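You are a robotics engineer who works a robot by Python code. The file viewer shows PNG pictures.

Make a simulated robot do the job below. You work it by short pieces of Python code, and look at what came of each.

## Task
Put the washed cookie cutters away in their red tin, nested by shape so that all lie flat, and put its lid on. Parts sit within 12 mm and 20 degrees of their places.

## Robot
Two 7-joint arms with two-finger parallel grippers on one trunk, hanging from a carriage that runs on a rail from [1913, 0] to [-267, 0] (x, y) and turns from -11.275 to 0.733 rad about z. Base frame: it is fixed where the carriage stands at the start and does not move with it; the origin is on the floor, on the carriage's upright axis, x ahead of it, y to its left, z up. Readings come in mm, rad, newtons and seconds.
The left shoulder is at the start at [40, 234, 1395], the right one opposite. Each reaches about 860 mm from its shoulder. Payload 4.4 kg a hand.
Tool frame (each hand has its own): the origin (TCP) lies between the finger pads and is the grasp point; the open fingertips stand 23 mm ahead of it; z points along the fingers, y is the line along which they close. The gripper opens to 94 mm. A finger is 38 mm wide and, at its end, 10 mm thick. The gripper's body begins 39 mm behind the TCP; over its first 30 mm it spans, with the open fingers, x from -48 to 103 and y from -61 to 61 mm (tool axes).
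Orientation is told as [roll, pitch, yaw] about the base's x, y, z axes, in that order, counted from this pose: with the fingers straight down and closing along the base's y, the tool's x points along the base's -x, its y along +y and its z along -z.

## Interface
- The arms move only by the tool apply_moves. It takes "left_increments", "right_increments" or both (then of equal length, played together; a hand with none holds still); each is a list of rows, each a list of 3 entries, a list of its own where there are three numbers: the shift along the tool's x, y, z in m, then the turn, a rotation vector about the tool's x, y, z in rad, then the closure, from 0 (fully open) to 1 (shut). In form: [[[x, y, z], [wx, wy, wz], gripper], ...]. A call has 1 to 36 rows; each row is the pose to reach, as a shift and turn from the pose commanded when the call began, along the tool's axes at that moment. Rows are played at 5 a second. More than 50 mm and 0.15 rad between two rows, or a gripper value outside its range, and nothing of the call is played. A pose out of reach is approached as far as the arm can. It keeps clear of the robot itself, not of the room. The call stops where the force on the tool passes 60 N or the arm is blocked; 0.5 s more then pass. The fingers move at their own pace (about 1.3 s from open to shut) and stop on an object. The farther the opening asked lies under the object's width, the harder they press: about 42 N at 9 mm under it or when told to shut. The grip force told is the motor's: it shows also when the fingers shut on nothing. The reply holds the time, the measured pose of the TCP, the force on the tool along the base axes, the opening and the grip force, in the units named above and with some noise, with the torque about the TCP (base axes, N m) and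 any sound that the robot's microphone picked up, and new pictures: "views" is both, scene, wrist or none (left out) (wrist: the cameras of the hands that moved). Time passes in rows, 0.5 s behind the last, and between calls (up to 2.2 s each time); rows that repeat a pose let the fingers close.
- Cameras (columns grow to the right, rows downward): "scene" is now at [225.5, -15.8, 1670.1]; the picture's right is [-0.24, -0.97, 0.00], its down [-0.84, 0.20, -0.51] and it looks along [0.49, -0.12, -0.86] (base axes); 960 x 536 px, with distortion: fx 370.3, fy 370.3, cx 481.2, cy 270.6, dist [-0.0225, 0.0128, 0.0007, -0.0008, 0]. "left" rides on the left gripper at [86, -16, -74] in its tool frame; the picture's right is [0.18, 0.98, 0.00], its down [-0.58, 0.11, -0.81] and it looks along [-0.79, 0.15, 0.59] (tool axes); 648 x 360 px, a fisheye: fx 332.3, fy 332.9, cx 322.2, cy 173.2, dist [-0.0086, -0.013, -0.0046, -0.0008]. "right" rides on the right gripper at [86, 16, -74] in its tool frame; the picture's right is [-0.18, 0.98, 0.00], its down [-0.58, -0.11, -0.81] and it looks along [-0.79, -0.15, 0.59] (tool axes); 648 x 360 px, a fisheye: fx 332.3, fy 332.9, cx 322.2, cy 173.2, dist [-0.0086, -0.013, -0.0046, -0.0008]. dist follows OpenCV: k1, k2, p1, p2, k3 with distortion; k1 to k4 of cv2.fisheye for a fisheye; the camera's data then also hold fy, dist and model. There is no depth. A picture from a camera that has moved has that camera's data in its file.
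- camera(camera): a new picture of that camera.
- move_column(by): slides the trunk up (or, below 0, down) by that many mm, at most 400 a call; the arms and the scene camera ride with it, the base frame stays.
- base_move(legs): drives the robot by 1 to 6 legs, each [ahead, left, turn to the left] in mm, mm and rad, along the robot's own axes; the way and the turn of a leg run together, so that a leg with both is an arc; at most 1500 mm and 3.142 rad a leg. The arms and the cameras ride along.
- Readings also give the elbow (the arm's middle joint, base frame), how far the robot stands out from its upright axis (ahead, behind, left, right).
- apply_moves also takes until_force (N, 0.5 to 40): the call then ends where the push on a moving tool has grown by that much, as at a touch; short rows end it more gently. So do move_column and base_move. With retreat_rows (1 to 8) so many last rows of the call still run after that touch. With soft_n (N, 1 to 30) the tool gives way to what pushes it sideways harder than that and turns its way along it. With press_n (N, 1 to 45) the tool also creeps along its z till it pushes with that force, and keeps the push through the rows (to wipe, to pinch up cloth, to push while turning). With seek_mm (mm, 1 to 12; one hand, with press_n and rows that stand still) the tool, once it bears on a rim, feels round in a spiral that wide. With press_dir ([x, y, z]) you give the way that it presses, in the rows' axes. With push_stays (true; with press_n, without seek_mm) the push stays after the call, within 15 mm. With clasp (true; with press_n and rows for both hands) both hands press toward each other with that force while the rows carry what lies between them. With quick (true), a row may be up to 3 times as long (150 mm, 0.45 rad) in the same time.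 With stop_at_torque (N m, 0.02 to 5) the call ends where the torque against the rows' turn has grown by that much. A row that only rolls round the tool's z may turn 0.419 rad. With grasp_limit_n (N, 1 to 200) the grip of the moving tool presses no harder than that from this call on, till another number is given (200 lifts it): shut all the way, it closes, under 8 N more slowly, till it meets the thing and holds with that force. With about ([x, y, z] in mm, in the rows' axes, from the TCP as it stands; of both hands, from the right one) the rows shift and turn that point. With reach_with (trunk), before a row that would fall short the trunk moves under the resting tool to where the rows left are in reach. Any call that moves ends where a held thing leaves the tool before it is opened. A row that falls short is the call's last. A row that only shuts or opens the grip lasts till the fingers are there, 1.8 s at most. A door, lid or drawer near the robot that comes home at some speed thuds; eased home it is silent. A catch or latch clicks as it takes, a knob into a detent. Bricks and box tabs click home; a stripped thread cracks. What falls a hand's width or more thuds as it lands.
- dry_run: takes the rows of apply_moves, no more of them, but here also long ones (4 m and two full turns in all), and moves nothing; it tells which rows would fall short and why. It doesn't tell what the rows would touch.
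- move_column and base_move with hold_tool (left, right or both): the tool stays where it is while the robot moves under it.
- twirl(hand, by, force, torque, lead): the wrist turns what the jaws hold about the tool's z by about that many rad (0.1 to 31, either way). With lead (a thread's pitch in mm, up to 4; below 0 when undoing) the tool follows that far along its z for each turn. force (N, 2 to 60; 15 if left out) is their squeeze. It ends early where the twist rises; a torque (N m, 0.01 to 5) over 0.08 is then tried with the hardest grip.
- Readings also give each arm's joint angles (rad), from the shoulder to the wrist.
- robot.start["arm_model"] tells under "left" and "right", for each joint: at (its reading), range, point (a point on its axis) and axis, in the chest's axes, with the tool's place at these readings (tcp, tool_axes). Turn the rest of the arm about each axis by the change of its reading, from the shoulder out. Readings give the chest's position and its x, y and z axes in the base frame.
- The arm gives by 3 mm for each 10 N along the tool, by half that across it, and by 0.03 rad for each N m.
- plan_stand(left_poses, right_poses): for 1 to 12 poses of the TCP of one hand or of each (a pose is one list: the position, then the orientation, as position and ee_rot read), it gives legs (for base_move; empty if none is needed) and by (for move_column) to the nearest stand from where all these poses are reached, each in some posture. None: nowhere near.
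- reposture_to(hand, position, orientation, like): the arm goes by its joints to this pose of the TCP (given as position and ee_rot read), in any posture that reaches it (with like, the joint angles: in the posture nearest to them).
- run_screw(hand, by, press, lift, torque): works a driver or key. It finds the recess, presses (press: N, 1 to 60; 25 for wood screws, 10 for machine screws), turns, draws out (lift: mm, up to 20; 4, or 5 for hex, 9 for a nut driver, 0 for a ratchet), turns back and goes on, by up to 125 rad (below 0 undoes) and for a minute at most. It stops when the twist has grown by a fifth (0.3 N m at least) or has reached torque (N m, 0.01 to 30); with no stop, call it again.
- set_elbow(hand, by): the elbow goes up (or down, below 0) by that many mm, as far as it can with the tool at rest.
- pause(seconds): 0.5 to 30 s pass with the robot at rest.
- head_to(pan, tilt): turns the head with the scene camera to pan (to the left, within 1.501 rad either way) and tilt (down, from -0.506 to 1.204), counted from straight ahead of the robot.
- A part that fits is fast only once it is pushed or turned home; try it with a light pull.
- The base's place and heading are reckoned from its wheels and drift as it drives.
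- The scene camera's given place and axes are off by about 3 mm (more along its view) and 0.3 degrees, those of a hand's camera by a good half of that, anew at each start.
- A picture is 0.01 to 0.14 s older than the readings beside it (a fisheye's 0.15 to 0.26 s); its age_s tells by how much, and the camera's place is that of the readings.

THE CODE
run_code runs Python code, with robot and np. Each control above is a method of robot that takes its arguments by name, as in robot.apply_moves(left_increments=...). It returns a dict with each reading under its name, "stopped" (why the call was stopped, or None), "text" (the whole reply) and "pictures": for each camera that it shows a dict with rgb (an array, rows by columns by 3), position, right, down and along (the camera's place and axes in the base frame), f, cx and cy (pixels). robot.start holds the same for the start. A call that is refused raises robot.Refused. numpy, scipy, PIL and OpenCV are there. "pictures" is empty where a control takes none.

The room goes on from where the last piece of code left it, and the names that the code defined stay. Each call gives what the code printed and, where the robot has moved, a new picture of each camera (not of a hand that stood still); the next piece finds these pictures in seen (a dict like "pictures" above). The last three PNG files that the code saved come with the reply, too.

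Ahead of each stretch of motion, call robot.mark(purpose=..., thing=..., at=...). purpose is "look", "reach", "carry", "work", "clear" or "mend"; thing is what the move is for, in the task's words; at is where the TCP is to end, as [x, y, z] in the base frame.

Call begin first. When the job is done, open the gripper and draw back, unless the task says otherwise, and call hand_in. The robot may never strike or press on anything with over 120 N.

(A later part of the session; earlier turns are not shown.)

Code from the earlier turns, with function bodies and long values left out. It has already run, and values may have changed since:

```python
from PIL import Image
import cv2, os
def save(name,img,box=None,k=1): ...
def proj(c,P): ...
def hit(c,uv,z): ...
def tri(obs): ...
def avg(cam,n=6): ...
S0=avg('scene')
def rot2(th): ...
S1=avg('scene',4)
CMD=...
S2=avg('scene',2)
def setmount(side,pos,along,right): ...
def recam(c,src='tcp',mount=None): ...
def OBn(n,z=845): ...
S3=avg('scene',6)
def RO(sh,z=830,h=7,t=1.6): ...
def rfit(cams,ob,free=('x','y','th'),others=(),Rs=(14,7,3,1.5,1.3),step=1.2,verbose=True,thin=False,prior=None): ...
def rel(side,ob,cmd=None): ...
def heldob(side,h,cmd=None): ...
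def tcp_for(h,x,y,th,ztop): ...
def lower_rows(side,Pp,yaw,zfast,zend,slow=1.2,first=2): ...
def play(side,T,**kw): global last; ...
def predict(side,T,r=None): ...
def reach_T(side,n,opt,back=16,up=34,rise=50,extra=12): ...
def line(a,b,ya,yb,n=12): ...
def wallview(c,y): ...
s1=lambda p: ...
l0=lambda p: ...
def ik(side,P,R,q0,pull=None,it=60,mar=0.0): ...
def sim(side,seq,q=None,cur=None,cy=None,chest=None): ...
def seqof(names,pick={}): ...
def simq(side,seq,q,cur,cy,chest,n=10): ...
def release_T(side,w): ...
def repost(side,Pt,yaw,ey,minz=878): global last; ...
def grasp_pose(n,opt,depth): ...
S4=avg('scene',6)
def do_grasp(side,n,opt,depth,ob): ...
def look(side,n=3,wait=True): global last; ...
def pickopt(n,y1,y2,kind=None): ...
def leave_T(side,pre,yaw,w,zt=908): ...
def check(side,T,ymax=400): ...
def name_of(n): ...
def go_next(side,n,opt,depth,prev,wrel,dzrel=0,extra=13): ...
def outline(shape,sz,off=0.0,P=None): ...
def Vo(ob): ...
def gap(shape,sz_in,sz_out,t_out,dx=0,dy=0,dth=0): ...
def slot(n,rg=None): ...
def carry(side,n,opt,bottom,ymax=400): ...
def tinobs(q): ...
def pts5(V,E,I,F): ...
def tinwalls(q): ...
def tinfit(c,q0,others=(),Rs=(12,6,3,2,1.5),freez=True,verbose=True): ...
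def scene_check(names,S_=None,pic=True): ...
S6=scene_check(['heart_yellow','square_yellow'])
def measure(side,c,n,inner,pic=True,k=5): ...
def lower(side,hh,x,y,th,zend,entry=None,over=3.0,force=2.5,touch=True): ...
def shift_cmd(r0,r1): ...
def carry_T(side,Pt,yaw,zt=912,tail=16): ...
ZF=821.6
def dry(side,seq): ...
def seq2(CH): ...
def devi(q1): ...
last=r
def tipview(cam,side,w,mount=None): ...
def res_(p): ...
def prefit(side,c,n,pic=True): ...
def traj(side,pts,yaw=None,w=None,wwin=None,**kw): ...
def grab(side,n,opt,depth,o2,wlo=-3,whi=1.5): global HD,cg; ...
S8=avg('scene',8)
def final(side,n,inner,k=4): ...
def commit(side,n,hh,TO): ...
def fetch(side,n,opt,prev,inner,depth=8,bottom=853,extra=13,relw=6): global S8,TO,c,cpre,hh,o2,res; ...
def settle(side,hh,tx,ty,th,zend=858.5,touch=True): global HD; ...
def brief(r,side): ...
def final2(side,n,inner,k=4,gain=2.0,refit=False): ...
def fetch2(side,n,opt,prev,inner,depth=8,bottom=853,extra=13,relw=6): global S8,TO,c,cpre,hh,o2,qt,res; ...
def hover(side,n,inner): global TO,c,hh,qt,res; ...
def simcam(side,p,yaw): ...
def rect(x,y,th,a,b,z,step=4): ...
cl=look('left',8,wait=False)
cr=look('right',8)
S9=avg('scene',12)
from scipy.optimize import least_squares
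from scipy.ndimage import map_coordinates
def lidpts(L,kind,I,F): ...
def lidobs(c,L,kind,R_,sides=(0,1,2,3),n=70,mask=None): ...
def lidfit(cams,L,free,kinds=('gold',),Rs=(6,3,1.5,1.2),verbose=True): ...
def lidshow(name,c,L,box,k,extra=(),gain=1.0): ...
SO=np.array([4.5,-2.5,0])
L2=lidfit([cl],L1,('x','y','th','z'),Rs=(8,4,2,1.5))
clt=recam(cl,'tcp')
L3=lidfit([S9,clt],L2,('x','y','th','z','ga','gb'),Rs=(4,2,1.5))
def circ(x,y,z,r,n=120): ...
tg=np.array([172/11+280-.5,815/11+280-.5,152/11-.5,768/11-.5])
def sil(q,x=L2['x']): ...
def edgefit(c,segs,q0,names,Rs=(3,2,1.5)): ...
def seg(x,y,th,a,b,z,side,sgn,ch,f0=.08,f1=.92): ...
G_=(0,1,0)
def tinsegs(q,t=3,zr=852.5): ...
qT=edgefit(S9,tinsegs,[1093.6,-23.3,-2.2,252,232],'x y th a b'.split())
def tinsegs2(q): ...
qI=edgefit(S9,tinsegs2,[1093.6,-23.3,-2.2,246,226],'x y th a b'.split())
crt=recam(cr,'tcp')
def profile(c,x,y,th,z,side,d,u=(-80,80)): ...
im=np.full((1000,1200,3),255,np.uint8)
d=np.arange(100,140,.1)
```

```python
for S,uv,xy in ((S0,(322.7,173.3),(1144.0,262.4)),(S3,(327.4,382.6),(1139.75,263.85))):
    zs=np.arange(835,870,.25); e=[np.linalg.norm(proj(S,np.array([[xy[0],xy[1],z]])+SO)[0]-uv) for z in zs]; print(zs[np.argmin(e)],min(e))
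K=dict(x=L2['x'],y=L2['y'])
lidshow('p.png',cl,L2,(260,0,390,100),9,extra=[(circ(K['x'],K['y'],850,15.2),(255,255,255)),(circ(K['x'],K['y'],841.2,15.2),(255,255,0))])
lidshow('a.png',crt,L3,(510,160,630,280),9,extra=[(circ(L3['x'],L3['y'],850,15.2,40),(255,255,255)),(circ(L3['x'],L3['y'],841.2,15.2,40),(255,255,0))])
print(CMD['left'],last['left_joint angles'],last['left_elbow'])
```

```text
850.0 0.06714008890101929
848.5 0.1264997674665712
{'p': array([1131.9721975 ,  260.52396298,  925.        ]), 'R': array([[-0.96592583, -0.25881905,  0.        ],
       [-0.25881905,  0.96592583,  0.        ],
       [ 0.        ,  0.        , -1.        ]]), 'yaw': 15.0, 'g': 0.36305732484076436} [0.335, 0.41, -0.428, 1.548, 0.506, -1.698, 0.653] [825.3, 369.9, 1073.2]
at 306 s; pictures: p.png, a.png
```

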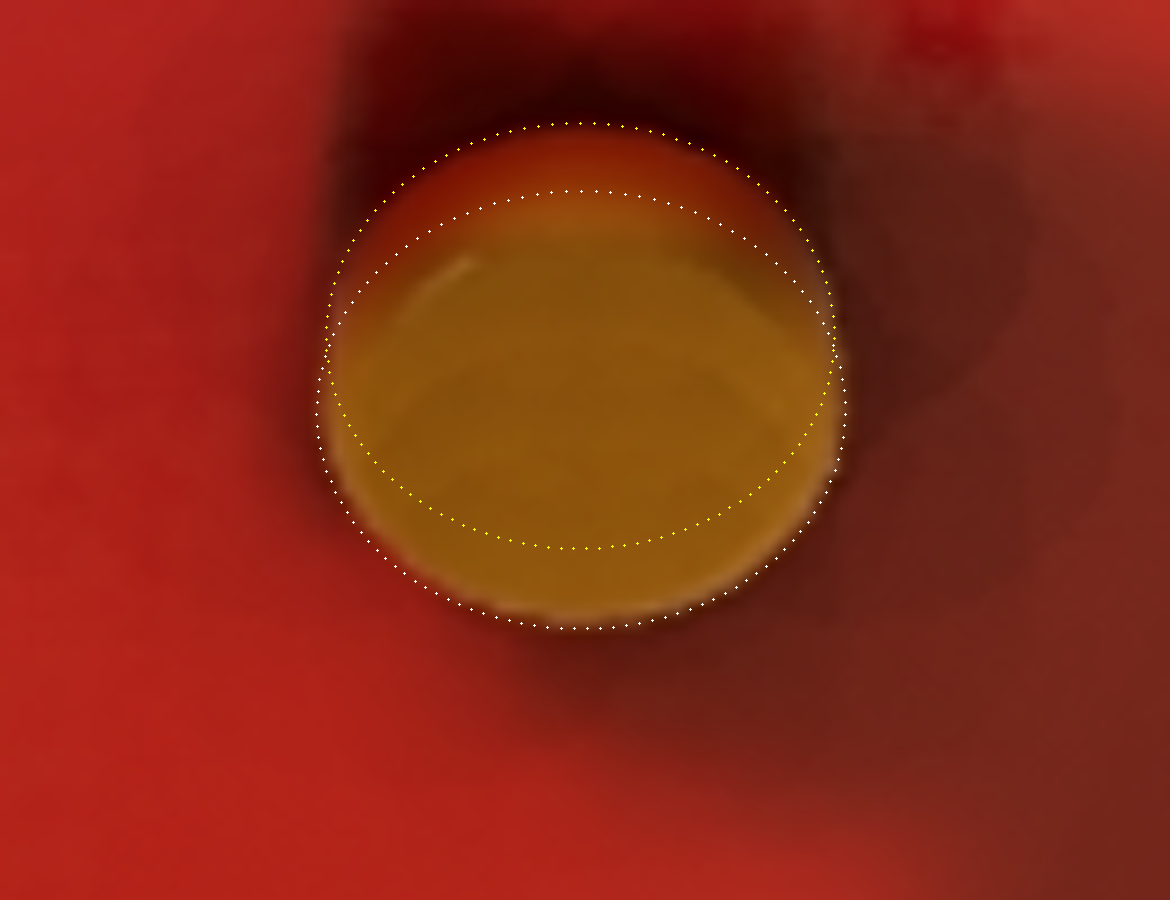

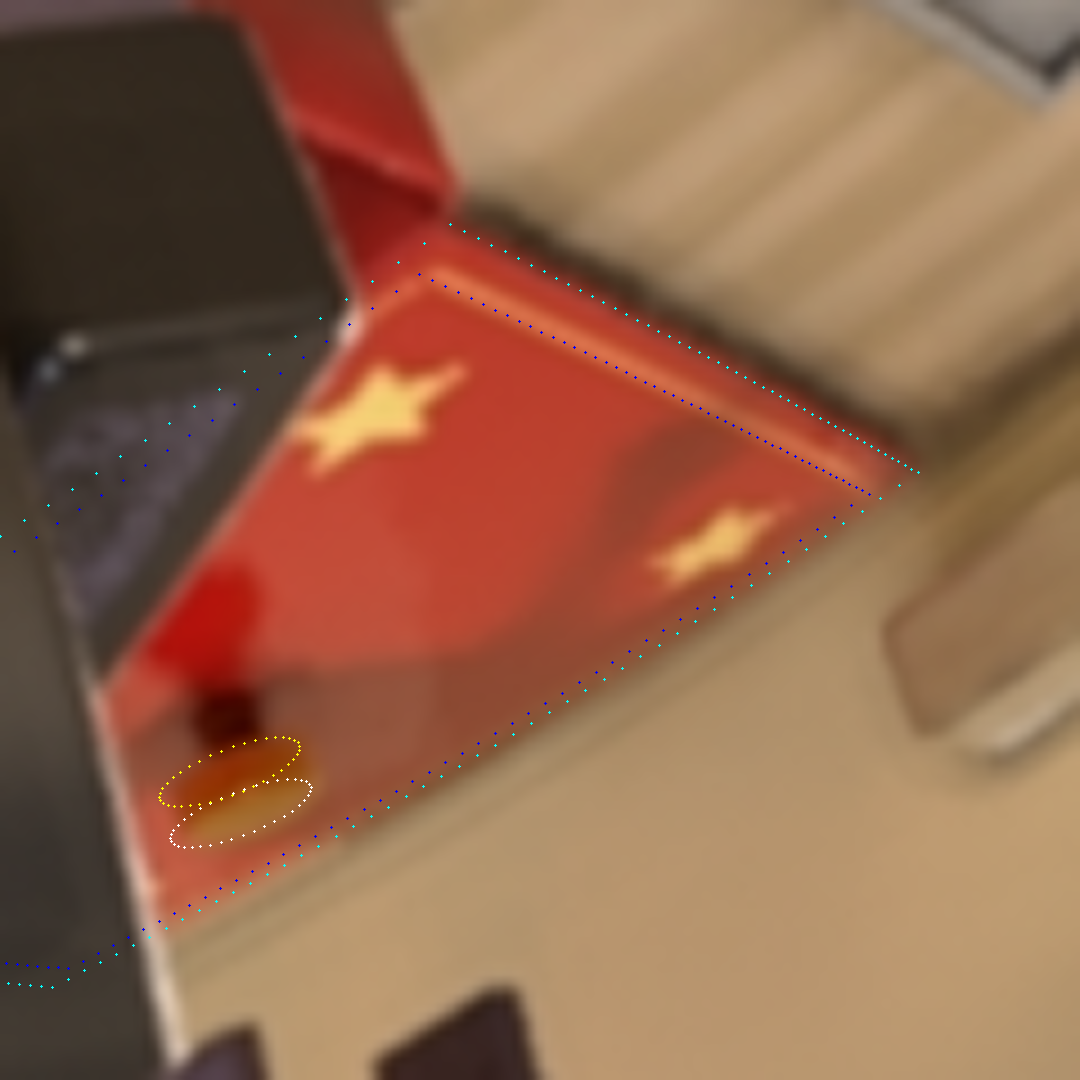

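```python
save('a.png',S4['rgb'],(235,425,295,485),16); save('s.png',S0['rgb'],(245,185,305,235),18); save('p.png',cl['rgb'],(560,0,648,120),9)
print(rect(1139.75,263.85,-3.72,253,237,827,step=1000))
```

```text
[[1273.67182462  373.89292294  827.        ]
 [1021.20488767  390.30772551  827.        ]
 [1005.82817538  153.80707706  827.        ]
 [1258.29511233  137.39227449  827.        ]]
at 306 s; pictures: a.png, s.png, p.png
```

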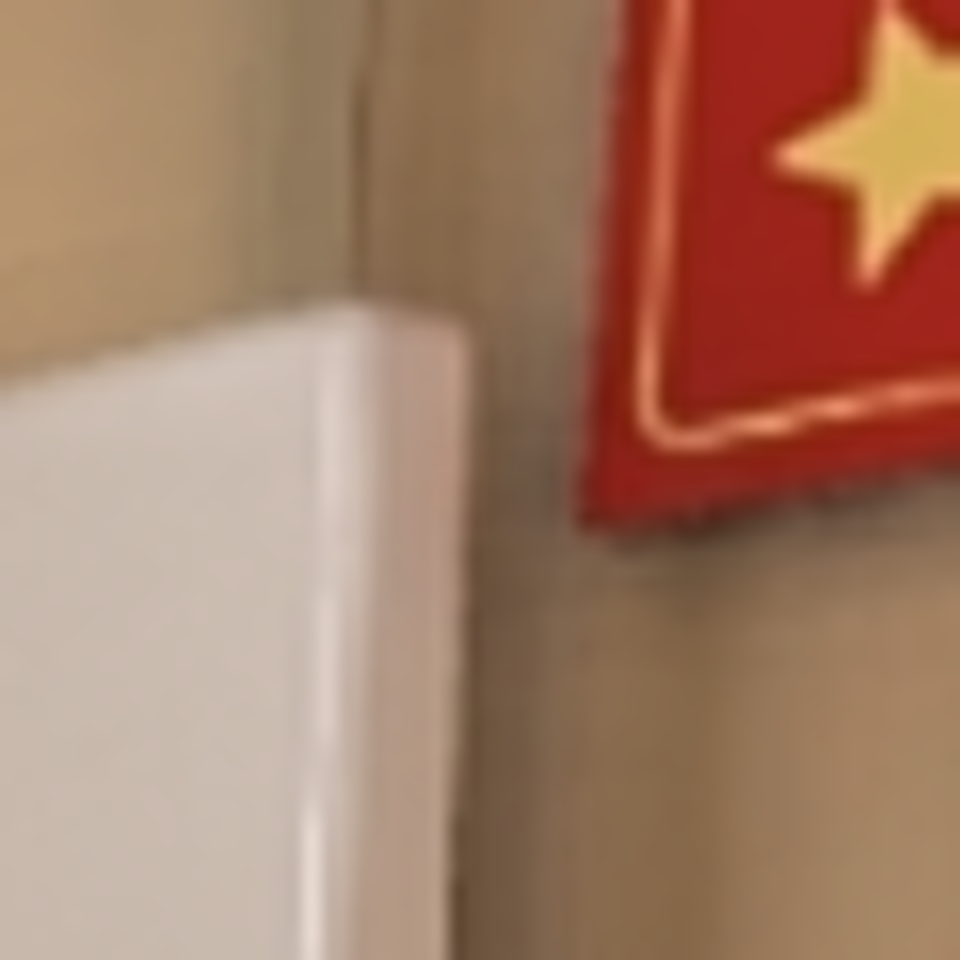

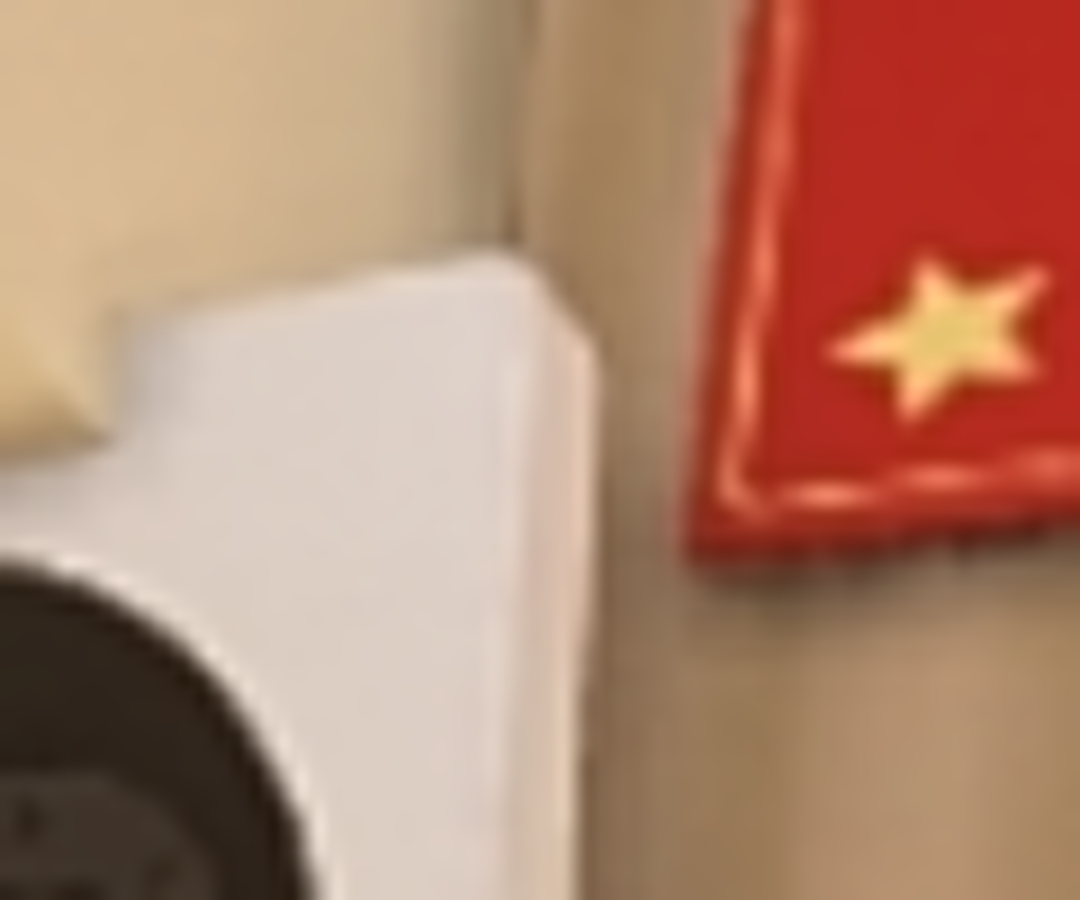

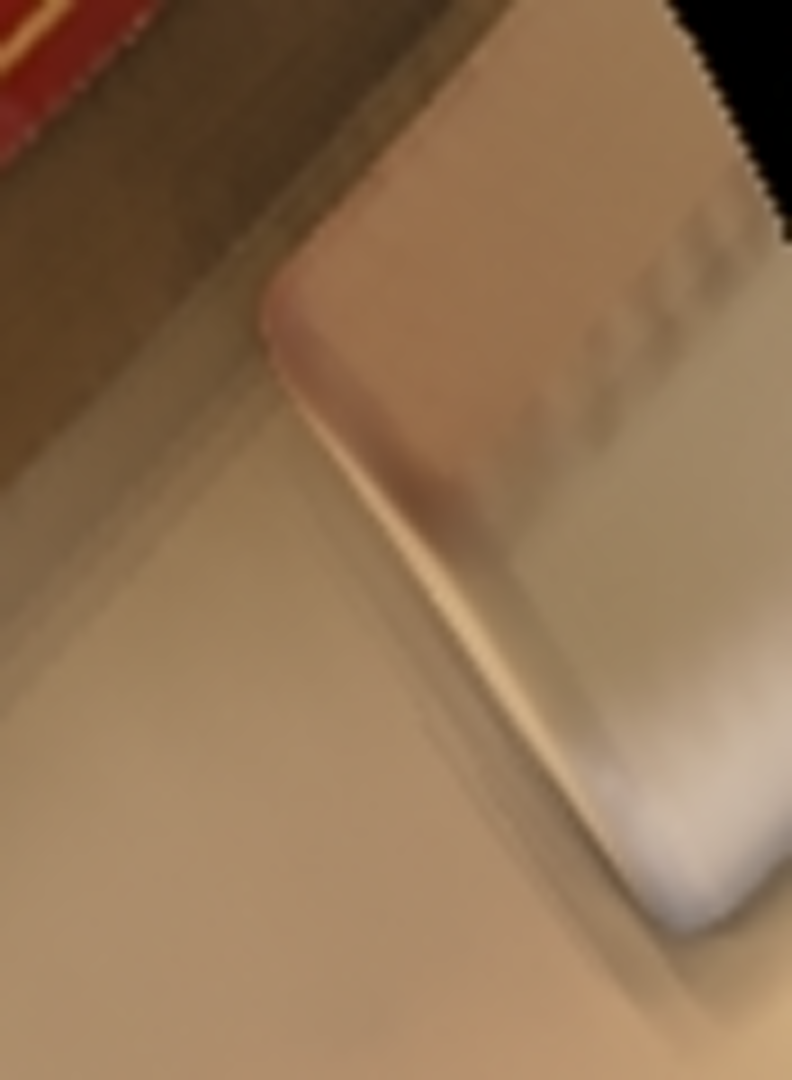

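```python
S4h=dict(S4,position=S4['position']-SO); S0h=dict(S0,position=S0['position']-SO-[4.3,-1.4,0])
u4=np.array([465/16+235-.5,328/16+425-.5]); u0=np.array([595/18+245-.5,345/18+185-.5]); ul=np.array([262/9+560-.5,305/9-.5])
print(tri([(S4h,u4),(S0h,u0),(clt,ul)]))
u4=np.array([350/16+235-.5,305/16+425-.5]); u0=np.array([505/18+245-.5,255/18+185-.5]); ul=np.array([450/9+560-.5,545/9-.5])
print(tri([(S4h,u4),(S0h,u0),(clt,ul)]))
```

```text
Traceback (most recent call last):
  File "code124", line 3, in <module>
    print(tri([(S4h,u4),(S0h,u0),(clt,ul)]))
          ~~~^^^^^^^^^^^^^^^^^^^^^^^^^^^^^^
  File "code2", line 37, in tri
    v=ray(c,uv); M=np.eye(3)-np.outer(v,v); A+=M; b+=M@c['position']
  File "code2", line 28, in ray
    n=cv2.undistortPoints(p.reshape(-1,1,2),K(c),np.array(c['dist'])).reshape(-1,2)
                                            ~^^^
TypeError: 'dict' object is not callable
at 306 s; pictures: none, as the robot has not moved
```

```python
def K(c): return np.array([[c['f'],0,c['cx']],[0,c.get('fy',c['f']),c['cy']],[0,0,1.]])
u4=np.array([465/16+235-.5,328/16+425-.5]); u0=np.array([595/18+245-.5,345/18+185-.5]); ul=np.array([262/9+560-.5,305/9-.5])
print(tri([(S4h,u4),(S0h,u0),(clt,ul)]))
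u4=np.array([350/16+235-.5,305/16+425-.5]); u0=np.array([505/18+245-.5,255/18+185-.5]); ul=np.array([450/9+560-.5,545/9-.5])
print(tri([(S4h,u4),(S0h,u0),(clt,ul)]))
```

```text
(array([1041.63819288,  391.4004093 ,  854.38222472]), [array([0.1, 0.3]), array([0.3, 0.2]), array([0.4, 2.1])])
(array([1042.71859991,  395.14651107,  876.01133749]), [array([-0.2,  0.5]), array([0.3, 0.1]), array([-0.3,  1.6])])
at 306 s; pictures: none, as the robot has not moved
```

```python
side='left'; G=np.array([1138.3,263.7,856.0]); p0=CMD[side]['p']
T=traj(side,[np.r_[G[:2],895],G],yaw=15,w=50,rad=[(20,20)],v=130); check(side,T)
robot.mark(purpose='reach',thing="the tin's lid",at=G.round().tolist())
r=play(side,T+[(G,15,1.0)],grasp_limit_n=35)
cg=look('left',8); Sg=avg('scene',10); Sg['off']=SO
LG=lidfit([cg],dict(L2,ga=237.9,gb=223.05,a=253,b=237),('x','y','th','z'),Rs=(8,4,2,1.5))
LS=lidfit([Sg],dict(L3,z=827,ga=237.9,gb=223.05,a=253,b=237),('x','y','th'),Rs=(3,2,1.5,1.2))
lidshow('p.png',cg,LG,(0,0,648,260),2)
```

```text
pred [ 0.34  0.36 -0.46  1.33  0.46 -1.5   0.59] elbow [ 825.  370. 1073.] err 0.0 | every row is in reach
left t 308.5 pos [1139.4, 263.7, 853.1] rot [-0.001, 0.003, 0.262] F [-0.3, 0.4, 0.4] w 29.0 gf 32.7 | stop: None
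   cmd [1138.3  263.7  856. ] 15 rows 7
{'x': 1136.42, 'y': 263.69, 'th': -3.63, 'z': 830.08} rms 0.08 in 92 92 sd [0.14 0.05 0.06 0.05] [('gold', [47, 9, 35, 1])]
{'x': 1139.65, 'y': 263.62, 'th': -3.74} rms 0.13 in 193 193 sd [0.09 0.14 0.07] [('gold', [0, 70, 70, 53])]
at 309 s; pictures: scene, left, p.png
```

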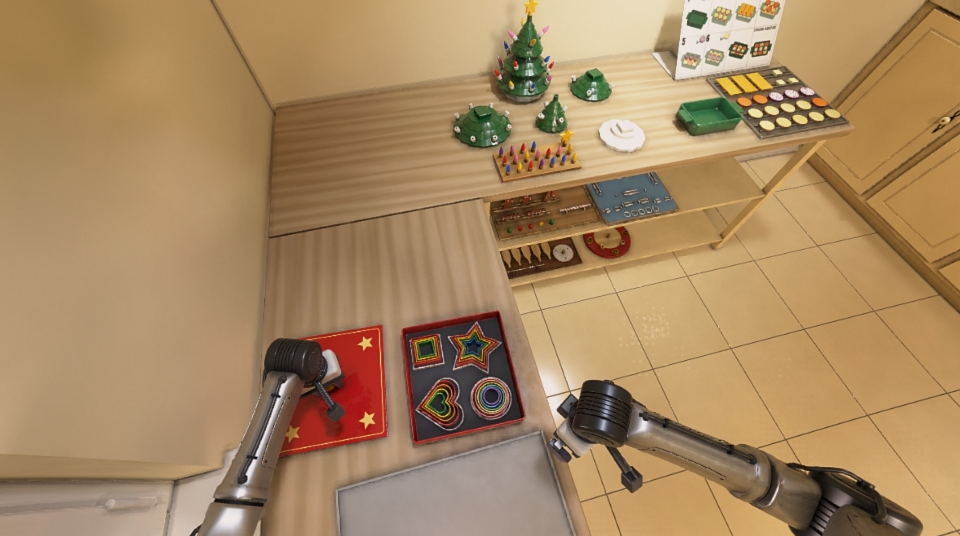

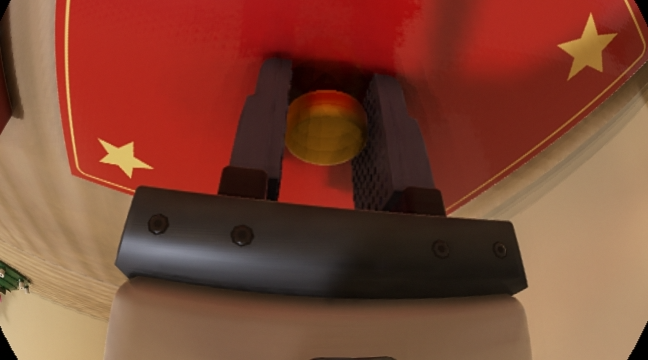

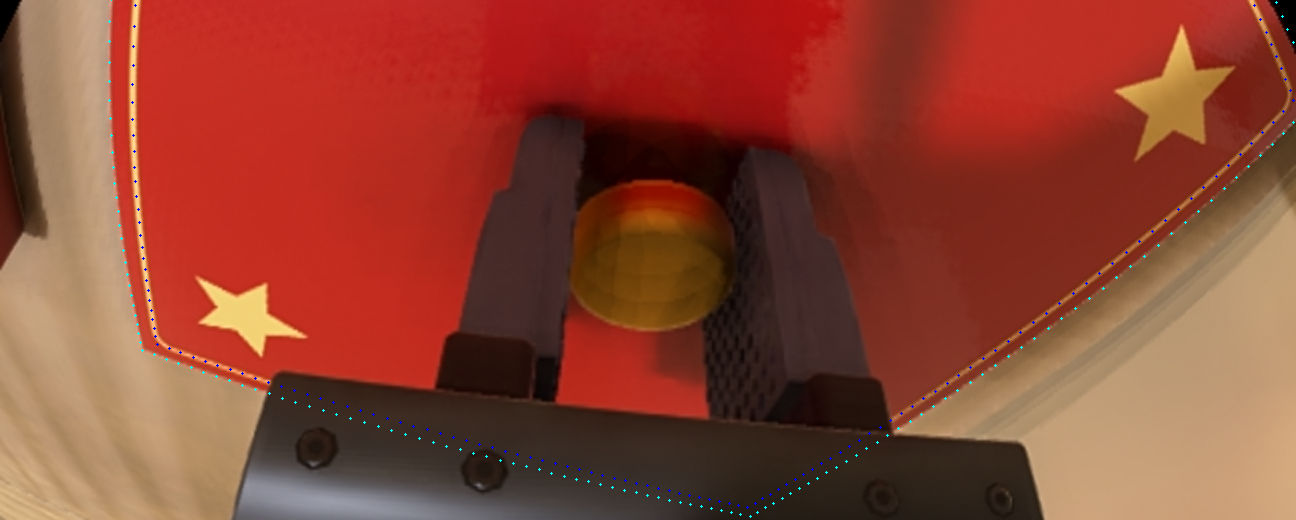

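```python
side='left'; p0=CMD[side]['p'].copy(); Pt=np.array([1094.05,-22.4,897.0])
T=traj(side,[p0+[0,0,7],p0+[0,-22,17],p0+[-1,-27,59],np.r_[Pt[:2],p0[2]+59],Pt],yaw=16.4,rad=[(3,6),(10,14),(20,30),(60,12)],v=180,ywin=(70,20))
D=np.array([t[0]-p0 for t in T]); print(D.round(1))
X=np.vstack([[0,0,0],D]); u=np.linspace(0,len(X)-1,600); X=np.array([np.interp(u,np.arange(len(X)),X[:,k]) for k in range(3)]).T
sill=np.hypot(np.maximum(391.4-(390.3+X[:,1]),0),np.maximum(854-(830+X[:,2]),0)).min()
m=X[:,1]>-270; tin=np.hypot(np.maximum(47+X[m,1],0),np.maximum(817.5+X[m,2]-853.5,0)).min(); print('sill gap',sill.round(1),'tin gap',tin.round(1)); assert sill>12 and tin>9
check(side,T)
robot.mark(purpose='carry',thing="the tin's lid",at=[1094,-22,883])
r=play(side,T)
ch=look('left',8); print(last['left_position'],last['left_ee_rot'],last['left_contact_force'],last['left_ft_torque'])
Sh=avg('scene',12); Sh['off']=SO; crh=recam(look('right',10,wait=False),'tcp')
LH=lidfit([ch],dict(LG,x=Pt[0]-1.9,y=Pt[1],z=Pt[2]-26,th=-2.25),('x','y','th','z','rx','ry'),Rs=(8,4,2,1.5))
LS2=lidfit([Sh],dict(LS,x=1094.3,y=-22.5,th=-2.35,z=last['left_position'][2]-26),('x','y','th'),Rs=(3,2,1.5,1.2))
lidshow('s.png',Sh,LS2,(395,300,535,455),7); lidshow('a.png',crh,None,(290,70,580,235),4.5,gain=1.3)
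```

```text
[[   0.    -0.5    5.7]
 [   0.   -12.1   12.5]
 [  -0.2  -22.2   24. ]
 [  -0.7  -25.7   43.8]
 [  -2.6  -36.6   55.5]
 [  -6.7  -60.9   59. ]
 [ -12.4  -95.2   59. ]
 [ -18.2 -130.2   59. ]
 [ -24.1 -165.2   59. ]
 [ -29.9 -200.3   59. ]
 [ -35.7 -234.9   58.9]
 [ -40.3 -262.6   57.4]
 [ -43.3 -280.4   53.3]
 [ -44.2 -286.1   45.8]
 [ -44.2 -286.1   41. ]]
sill gap 16.6 tin gap 19.7
pred [ 0.38 -0.07 -0.71  1.34  0.19 -1.67  1.  ] elbow [ 828.  355. 1068.] err 0.0 | every row is in reach
left t 312.6 pos [1094.4, -21.8, 897.3] rot [0.001, 0.001, 0.289] F [0.4, -0.3, -1.3] w 28.9 gf 32.7 | stop: None
   cmd [1094.   -22.4  897. ] 16.4 rows 15
[1094.5, -21.9, 897.4] [0.001, 0.001, 0.289] [-0.8, -0.2, -2.4] [-0.02, 0.01, -0.02]
{'x': 1092.09, 'y': -22.53, 'th': -2.25, 'z': 871.03, 'rx': 0.08, 'ry': -0.09} rms 0.04 in 92 92 sd [0.19 0.28 0.06 0.1  0.14 0.06] [('gold', [47, 9, 35, 1])]
{'x': 1092.51, 'y': -22.08, 'th': -2.24} rms 0.12 in 162 162 sd [0.12 0.14 0.1 ] [('gold', [37, 37, 42, 46])]
at 313 s; pictures: scene, left, s.png, a.png
```

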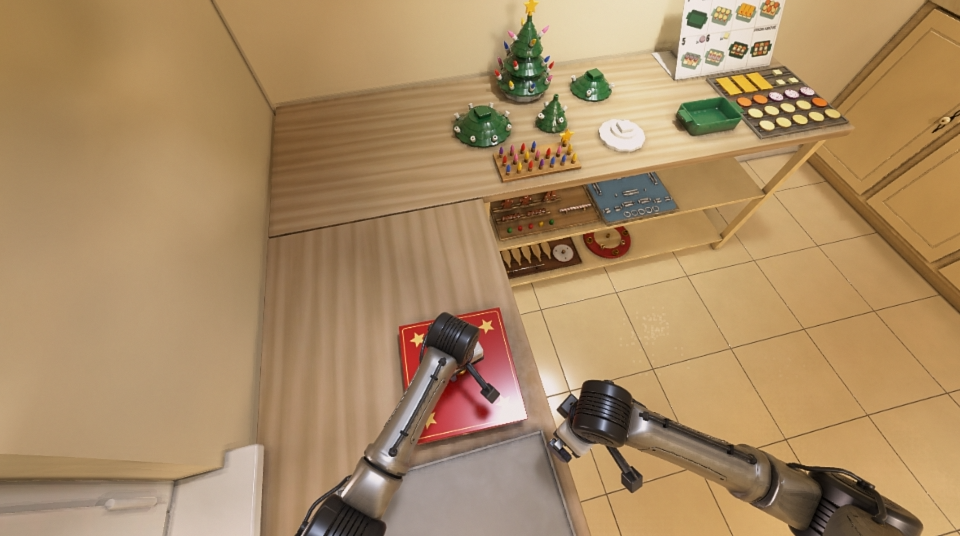

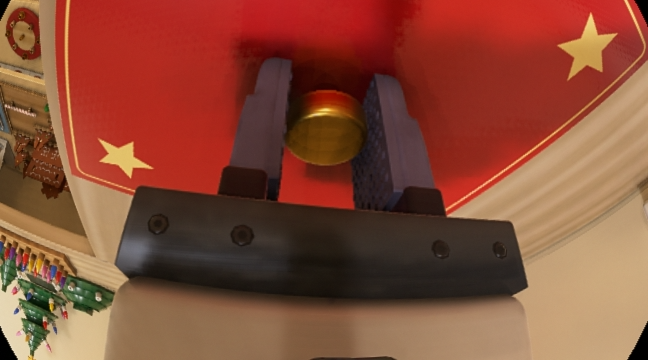

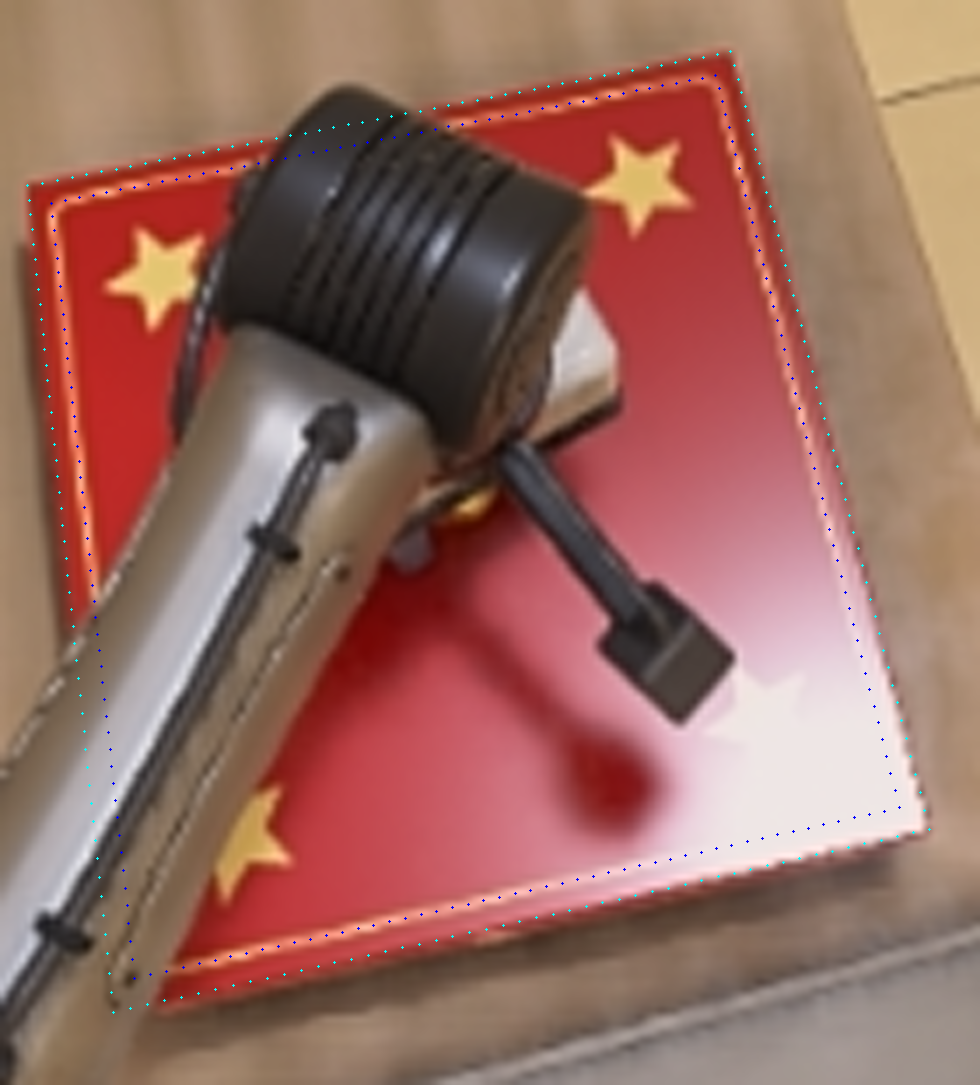

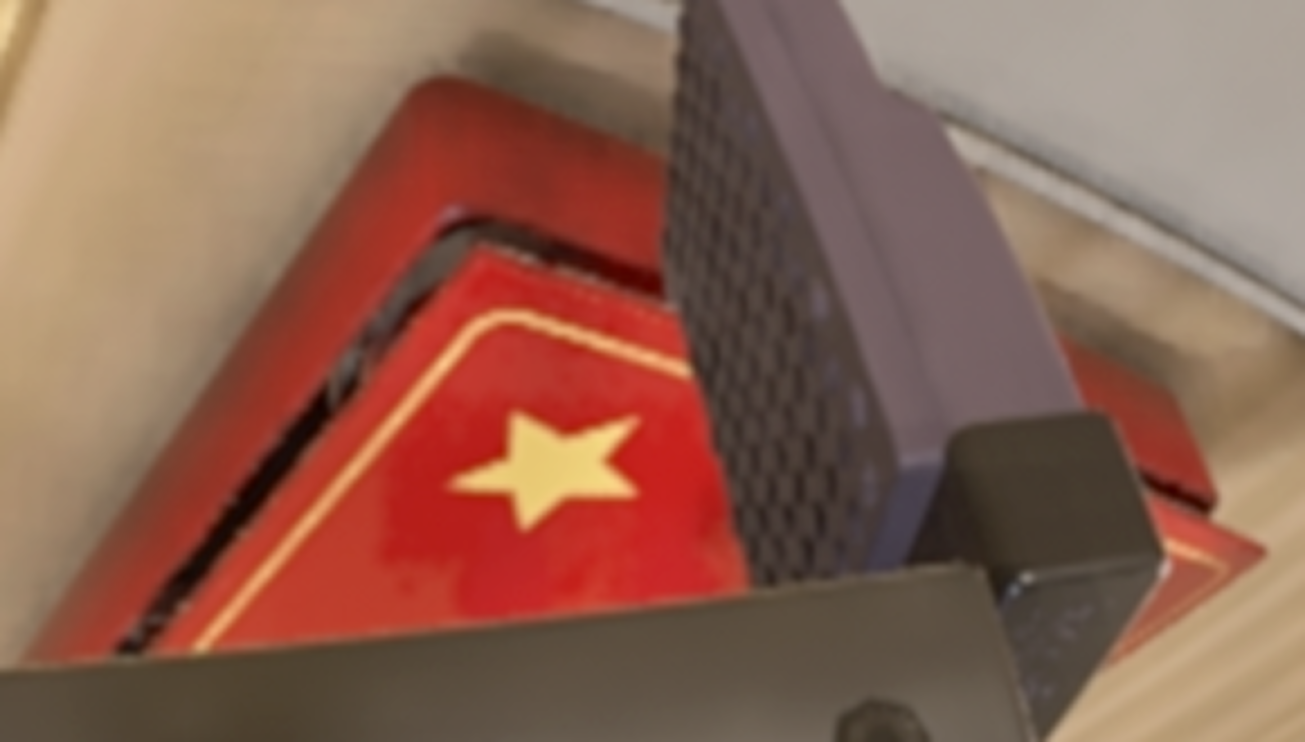

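```python
def register(A_,B_,box):
    a=cv2.cvtColor(A_['rgb'],cv2.COLOR_RGB2GRAY).astype(np.float32); b=cv2.cvtColor(B_['rgb'],cv2.COLOR_RGB2GRAY).astype(np.float32)
    hp=lambda g:cv2.GaussianBlur(g,(0,0),.8)-cv2.GaussianBlur(g,(0,0),3); a,b=hp(a),hp(b); x0,y0,x1,y1=box; X,Y=np.meshgrid(np.arange(x0,x1),np.arange(y0,y1))
    f=lambda q:(map_coordinates(b,[Y+q[1],X+q[0]],order=3)*q[2]-a[Y,X]).ravel()
    return least_squares(f,[0,0,1.],loss='soft_l1',f_scale=2).x
for nm,box,z in (('tray corner',(505,428,548,470),830),('table inner corner',(470,190,520,290),818),('lights board',(490,140,585,185),830)):
    q=register(S9,Sh,box); m=np.array([(box[0]+box[2])/2,(box[1]+box[3])/2]); print(nm,q.round(2),(hit(Sh,m+q[:2],z)-hit(S9,m,z)).round(2))
print(S9['position'],Sh['position'])
L5=lidfit([Sh],LS2,('x','y','th','z'),Rs=(1.5,1.2))
L6=lidfit([crh],dict(LS2),('x','y','z'),Rs=(5,3,1.5))
def tinsegsR(q):
    x,y,z=q; return [seg(x,y,-2.35,245.6,229.5,z,1,-1,(-1,.5,.5),.78,.95),seg(x,y,-2.35,245.6,229.5,z,2,-1,(-1,.5,.5),.05,.6)]
for z in (852,853,854): edgefit(crh,lambda q:tinsegsR([q[0],q[1],z]),[1094.3,-22.5],['x','y'],Rs=(4,2,1.5))
```

```text
tray corner [0.   0.01 1.03] [-0.1   0.03  0.  ]
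table inner corner [-0.   -0.07  1.  ] [ 0.05 -0.    0.  ]
lights board [-0.   -0.05  1.  ] [-0.02  0.03  0.  ]
[ 868.3  -17.1 1668.3] [ 868.3  -17.1 1668.2]
{'x': 1092.66, 'y': -22.11, 'th': -2.21, 'z': 870.86} rms 0.12 in 162 162 sd [0.21 0.15 0.1  0.61] [('gold', [37, 37, 42, 46])]
{'x': 1085.72, 'y': -27.85, 'z': 878.74} rms 0.24 in 42 42 sd [0.39 0.3  0.39] [('gold', [4, 19, 19, 0])]
{'x': 1094.72, 'y': -23.5} [(42, -0.03, 0.21), (60, -0.02, 0.36)]
{'x': 1093.92, 'y': -24.1} [(42, -0.03, 0.21), (60, -0.03, 0.36)]
{'x': 1093.12, 'y': -24.69} [(41, -0.03, 0.21), (60, -0.03, 0.36)]
at 313 s; pictures: none, as the robot has not moved
```

```python
side='left'; xy=CMD[side]['p'][:2]+[1.6,-0.4]; yw=16.35
Z=list(np.arange(895.5,877,-1.8)); T=[(np.r_[xy,z],yw,1.0) for z in Z]
r=play(side,T,until_force=4)
ch=look('left',8); print(last['left_position'],last['left_ee_rot'],last['left_contact_force'],last['left_ft_torque'])
Sh=avg('scene',12); Sh['off']=SO; crh=recam(look('right',10,wait=False),'tcp'); cm=CMD[side]['p']
LH=lidfit([ch],dict(LH,x=cm[0]-1.9,y=cm[1],z=cm[2]-26),('x','y','th','z','rx','ry'),Rs=(8,4,2,1.5))
LS2=lidfit([Sh],dict(LS,x=1094.3,y=-22.5,th=-2.35,z=last['left_position'][2]-26),('x','y','th'),Rs=(3,2,1.5,1.2))
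lidshow('s.png',Sh,LS2,(395,300,535,455),7); lidshow('a.png',crh,None,(290,70,580,235),4.5,gain=1.3)
```

```text
left t 315.5 pos [1097.7, -23.2, 883.1] rot [0.001, 0.001, 0.289] F [0.4, 0.3, -2.2] w 28.9 gf 33.3 | stop: stopped in row 10 (left hand): the force on the tool changed by as much as was asked; the commanded pose now lies on the row's line, as far along as the tool got
   cmd [1095.6  -22.8  883.1] 16.4 rows 11
[1097.7, -23.2, 883.3] [0.003, 0.001, 0.289] [-0.5, 0.3, -1.9] [0.0, -0.03, 0.01]
{'x': 1093.67, 'y': -22.92, 'th': -2.3, 'z': 857.12, 'rx': 0.05, 'ry': -0.02} rms 0.04 in 92 92 sd [0.18 0.28 0.06 0.1  0.14 0.06] [('gold', [47, 9, 35, 1])]
{'x': 1095.85, 'y': -23.07, 'th': -2.17} rms 0.11 in 163 163 sd [0.12 0.14 0.1 ] [('gold', [37, 37, 43, 46])]
at 316 s; pictures: scene, left, s.png, a.png
```

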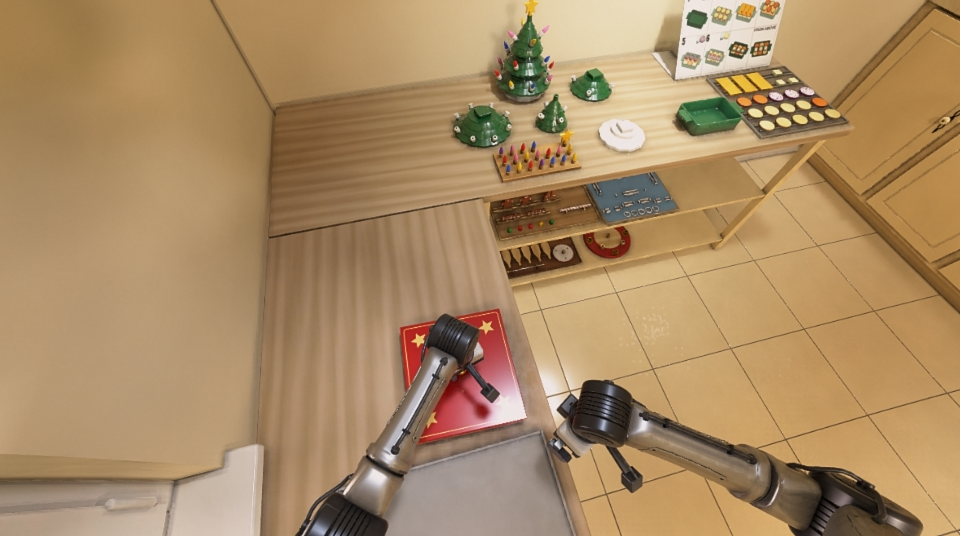

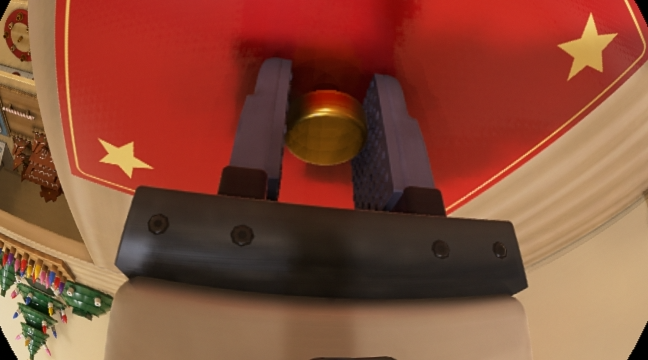

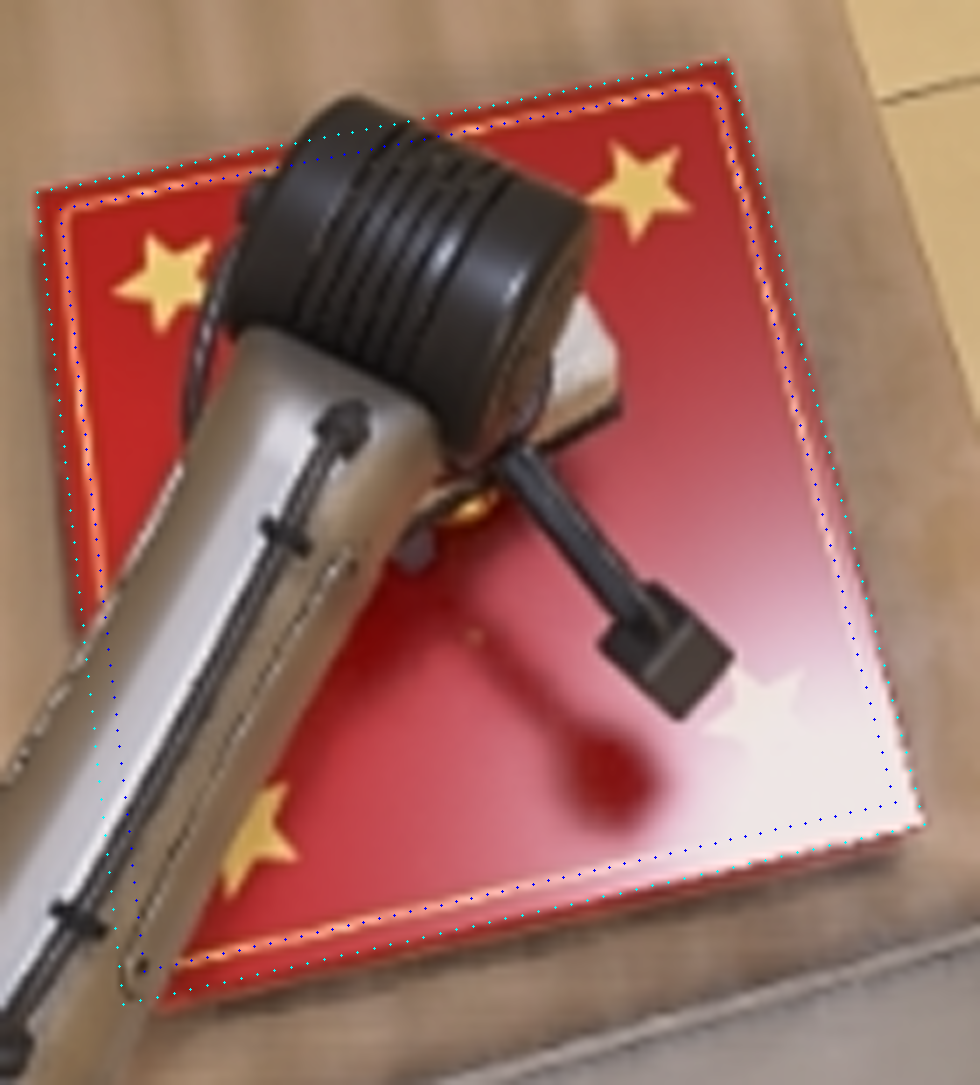

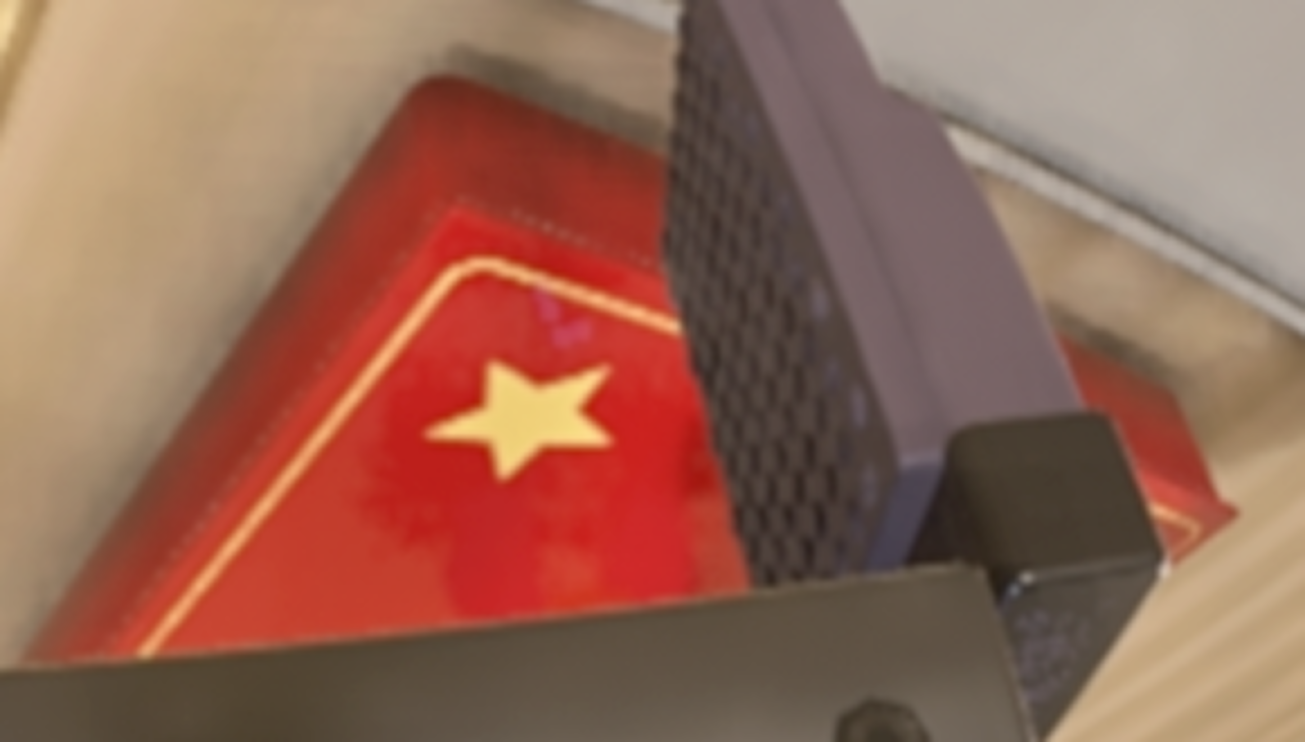

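```python
side='left'; p0=CMD[side]['p'].copy(); p1=p0+[-1.2,0.4,0]
robot.mark(purpose='work',thing="the tin's lid",at=[1095,-22,882])
T=[(p1,16.3,1.0)]*6
r=play(side,T,press_n=14); print(r['text'][-700:])
Sh=avg('scene',12); Sh['off']=SO; crh=recam(look('right',10,wait=False),'tcp')
LS2=lidfit([Sh],dict(LS,x=1094.3,y=-22.5,th=-2.35,z=last['left_position'][2]-26),('x','y','th'),Rs=(3,2,1.5,1.2))
lidshow('a.png',crh,None,(290,70,580,235),4.5,gain=1.3)
```

```text
left t 317.4 pos [1098.0, -22.8, 882.9] rot [-0.001, 0.001, 0.289] F [-2.5, 2.2, 12.2] w 28.9 gf 33.1 | stop: None
   cmd [1094.4  -22.4  883.1] 16.3 rows 6
7.0]
right_position: [914.7, -206.0, 949.6]
right_ee_rot: [0.0, -0.002, 0.526]
right_contact_force: [0.4, -0.1, -0.2]
right_mean force: [-0.33, -0.06, -0.16]
right_ft_torque: [-0.03, -0.03, -0.03]
right_gripper_width: 94.0
right_grasp_force: 0.0
right_joint angles: [0.045, 0.721, -0.773, 2.231, 0.531, -1.689, 0.438]
right_elbow: [716.0, -463.5, 1097.5]
left joints allow a turn about the tool's z of: [4.538, -0.524]
trunk travel left (down, up): [-610.0, 160.0]
robot x, y, heading: [643.5, 3.5, -0.011]
stands out: [510.0, 94.0, 298.0, 546.0]
chest position: [643.2, 1.0, 1393.2]
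chest axes: [[1.0, -0.0073, 0.0002], [0.0073, 1.0, 0.0003], [-0.0002, -0.0003, 1.0]]
head pan, tilt: [-0.237, 1.037]
{'x': 1096.05, 'y': -22.83, 'th': -2.17} rms 0.11 in 166 166 sd [0.12 0.14 0.1 ] [('gold', [37, 38, 44, 47])]
at 317 s; pictures: scene, a.png
```

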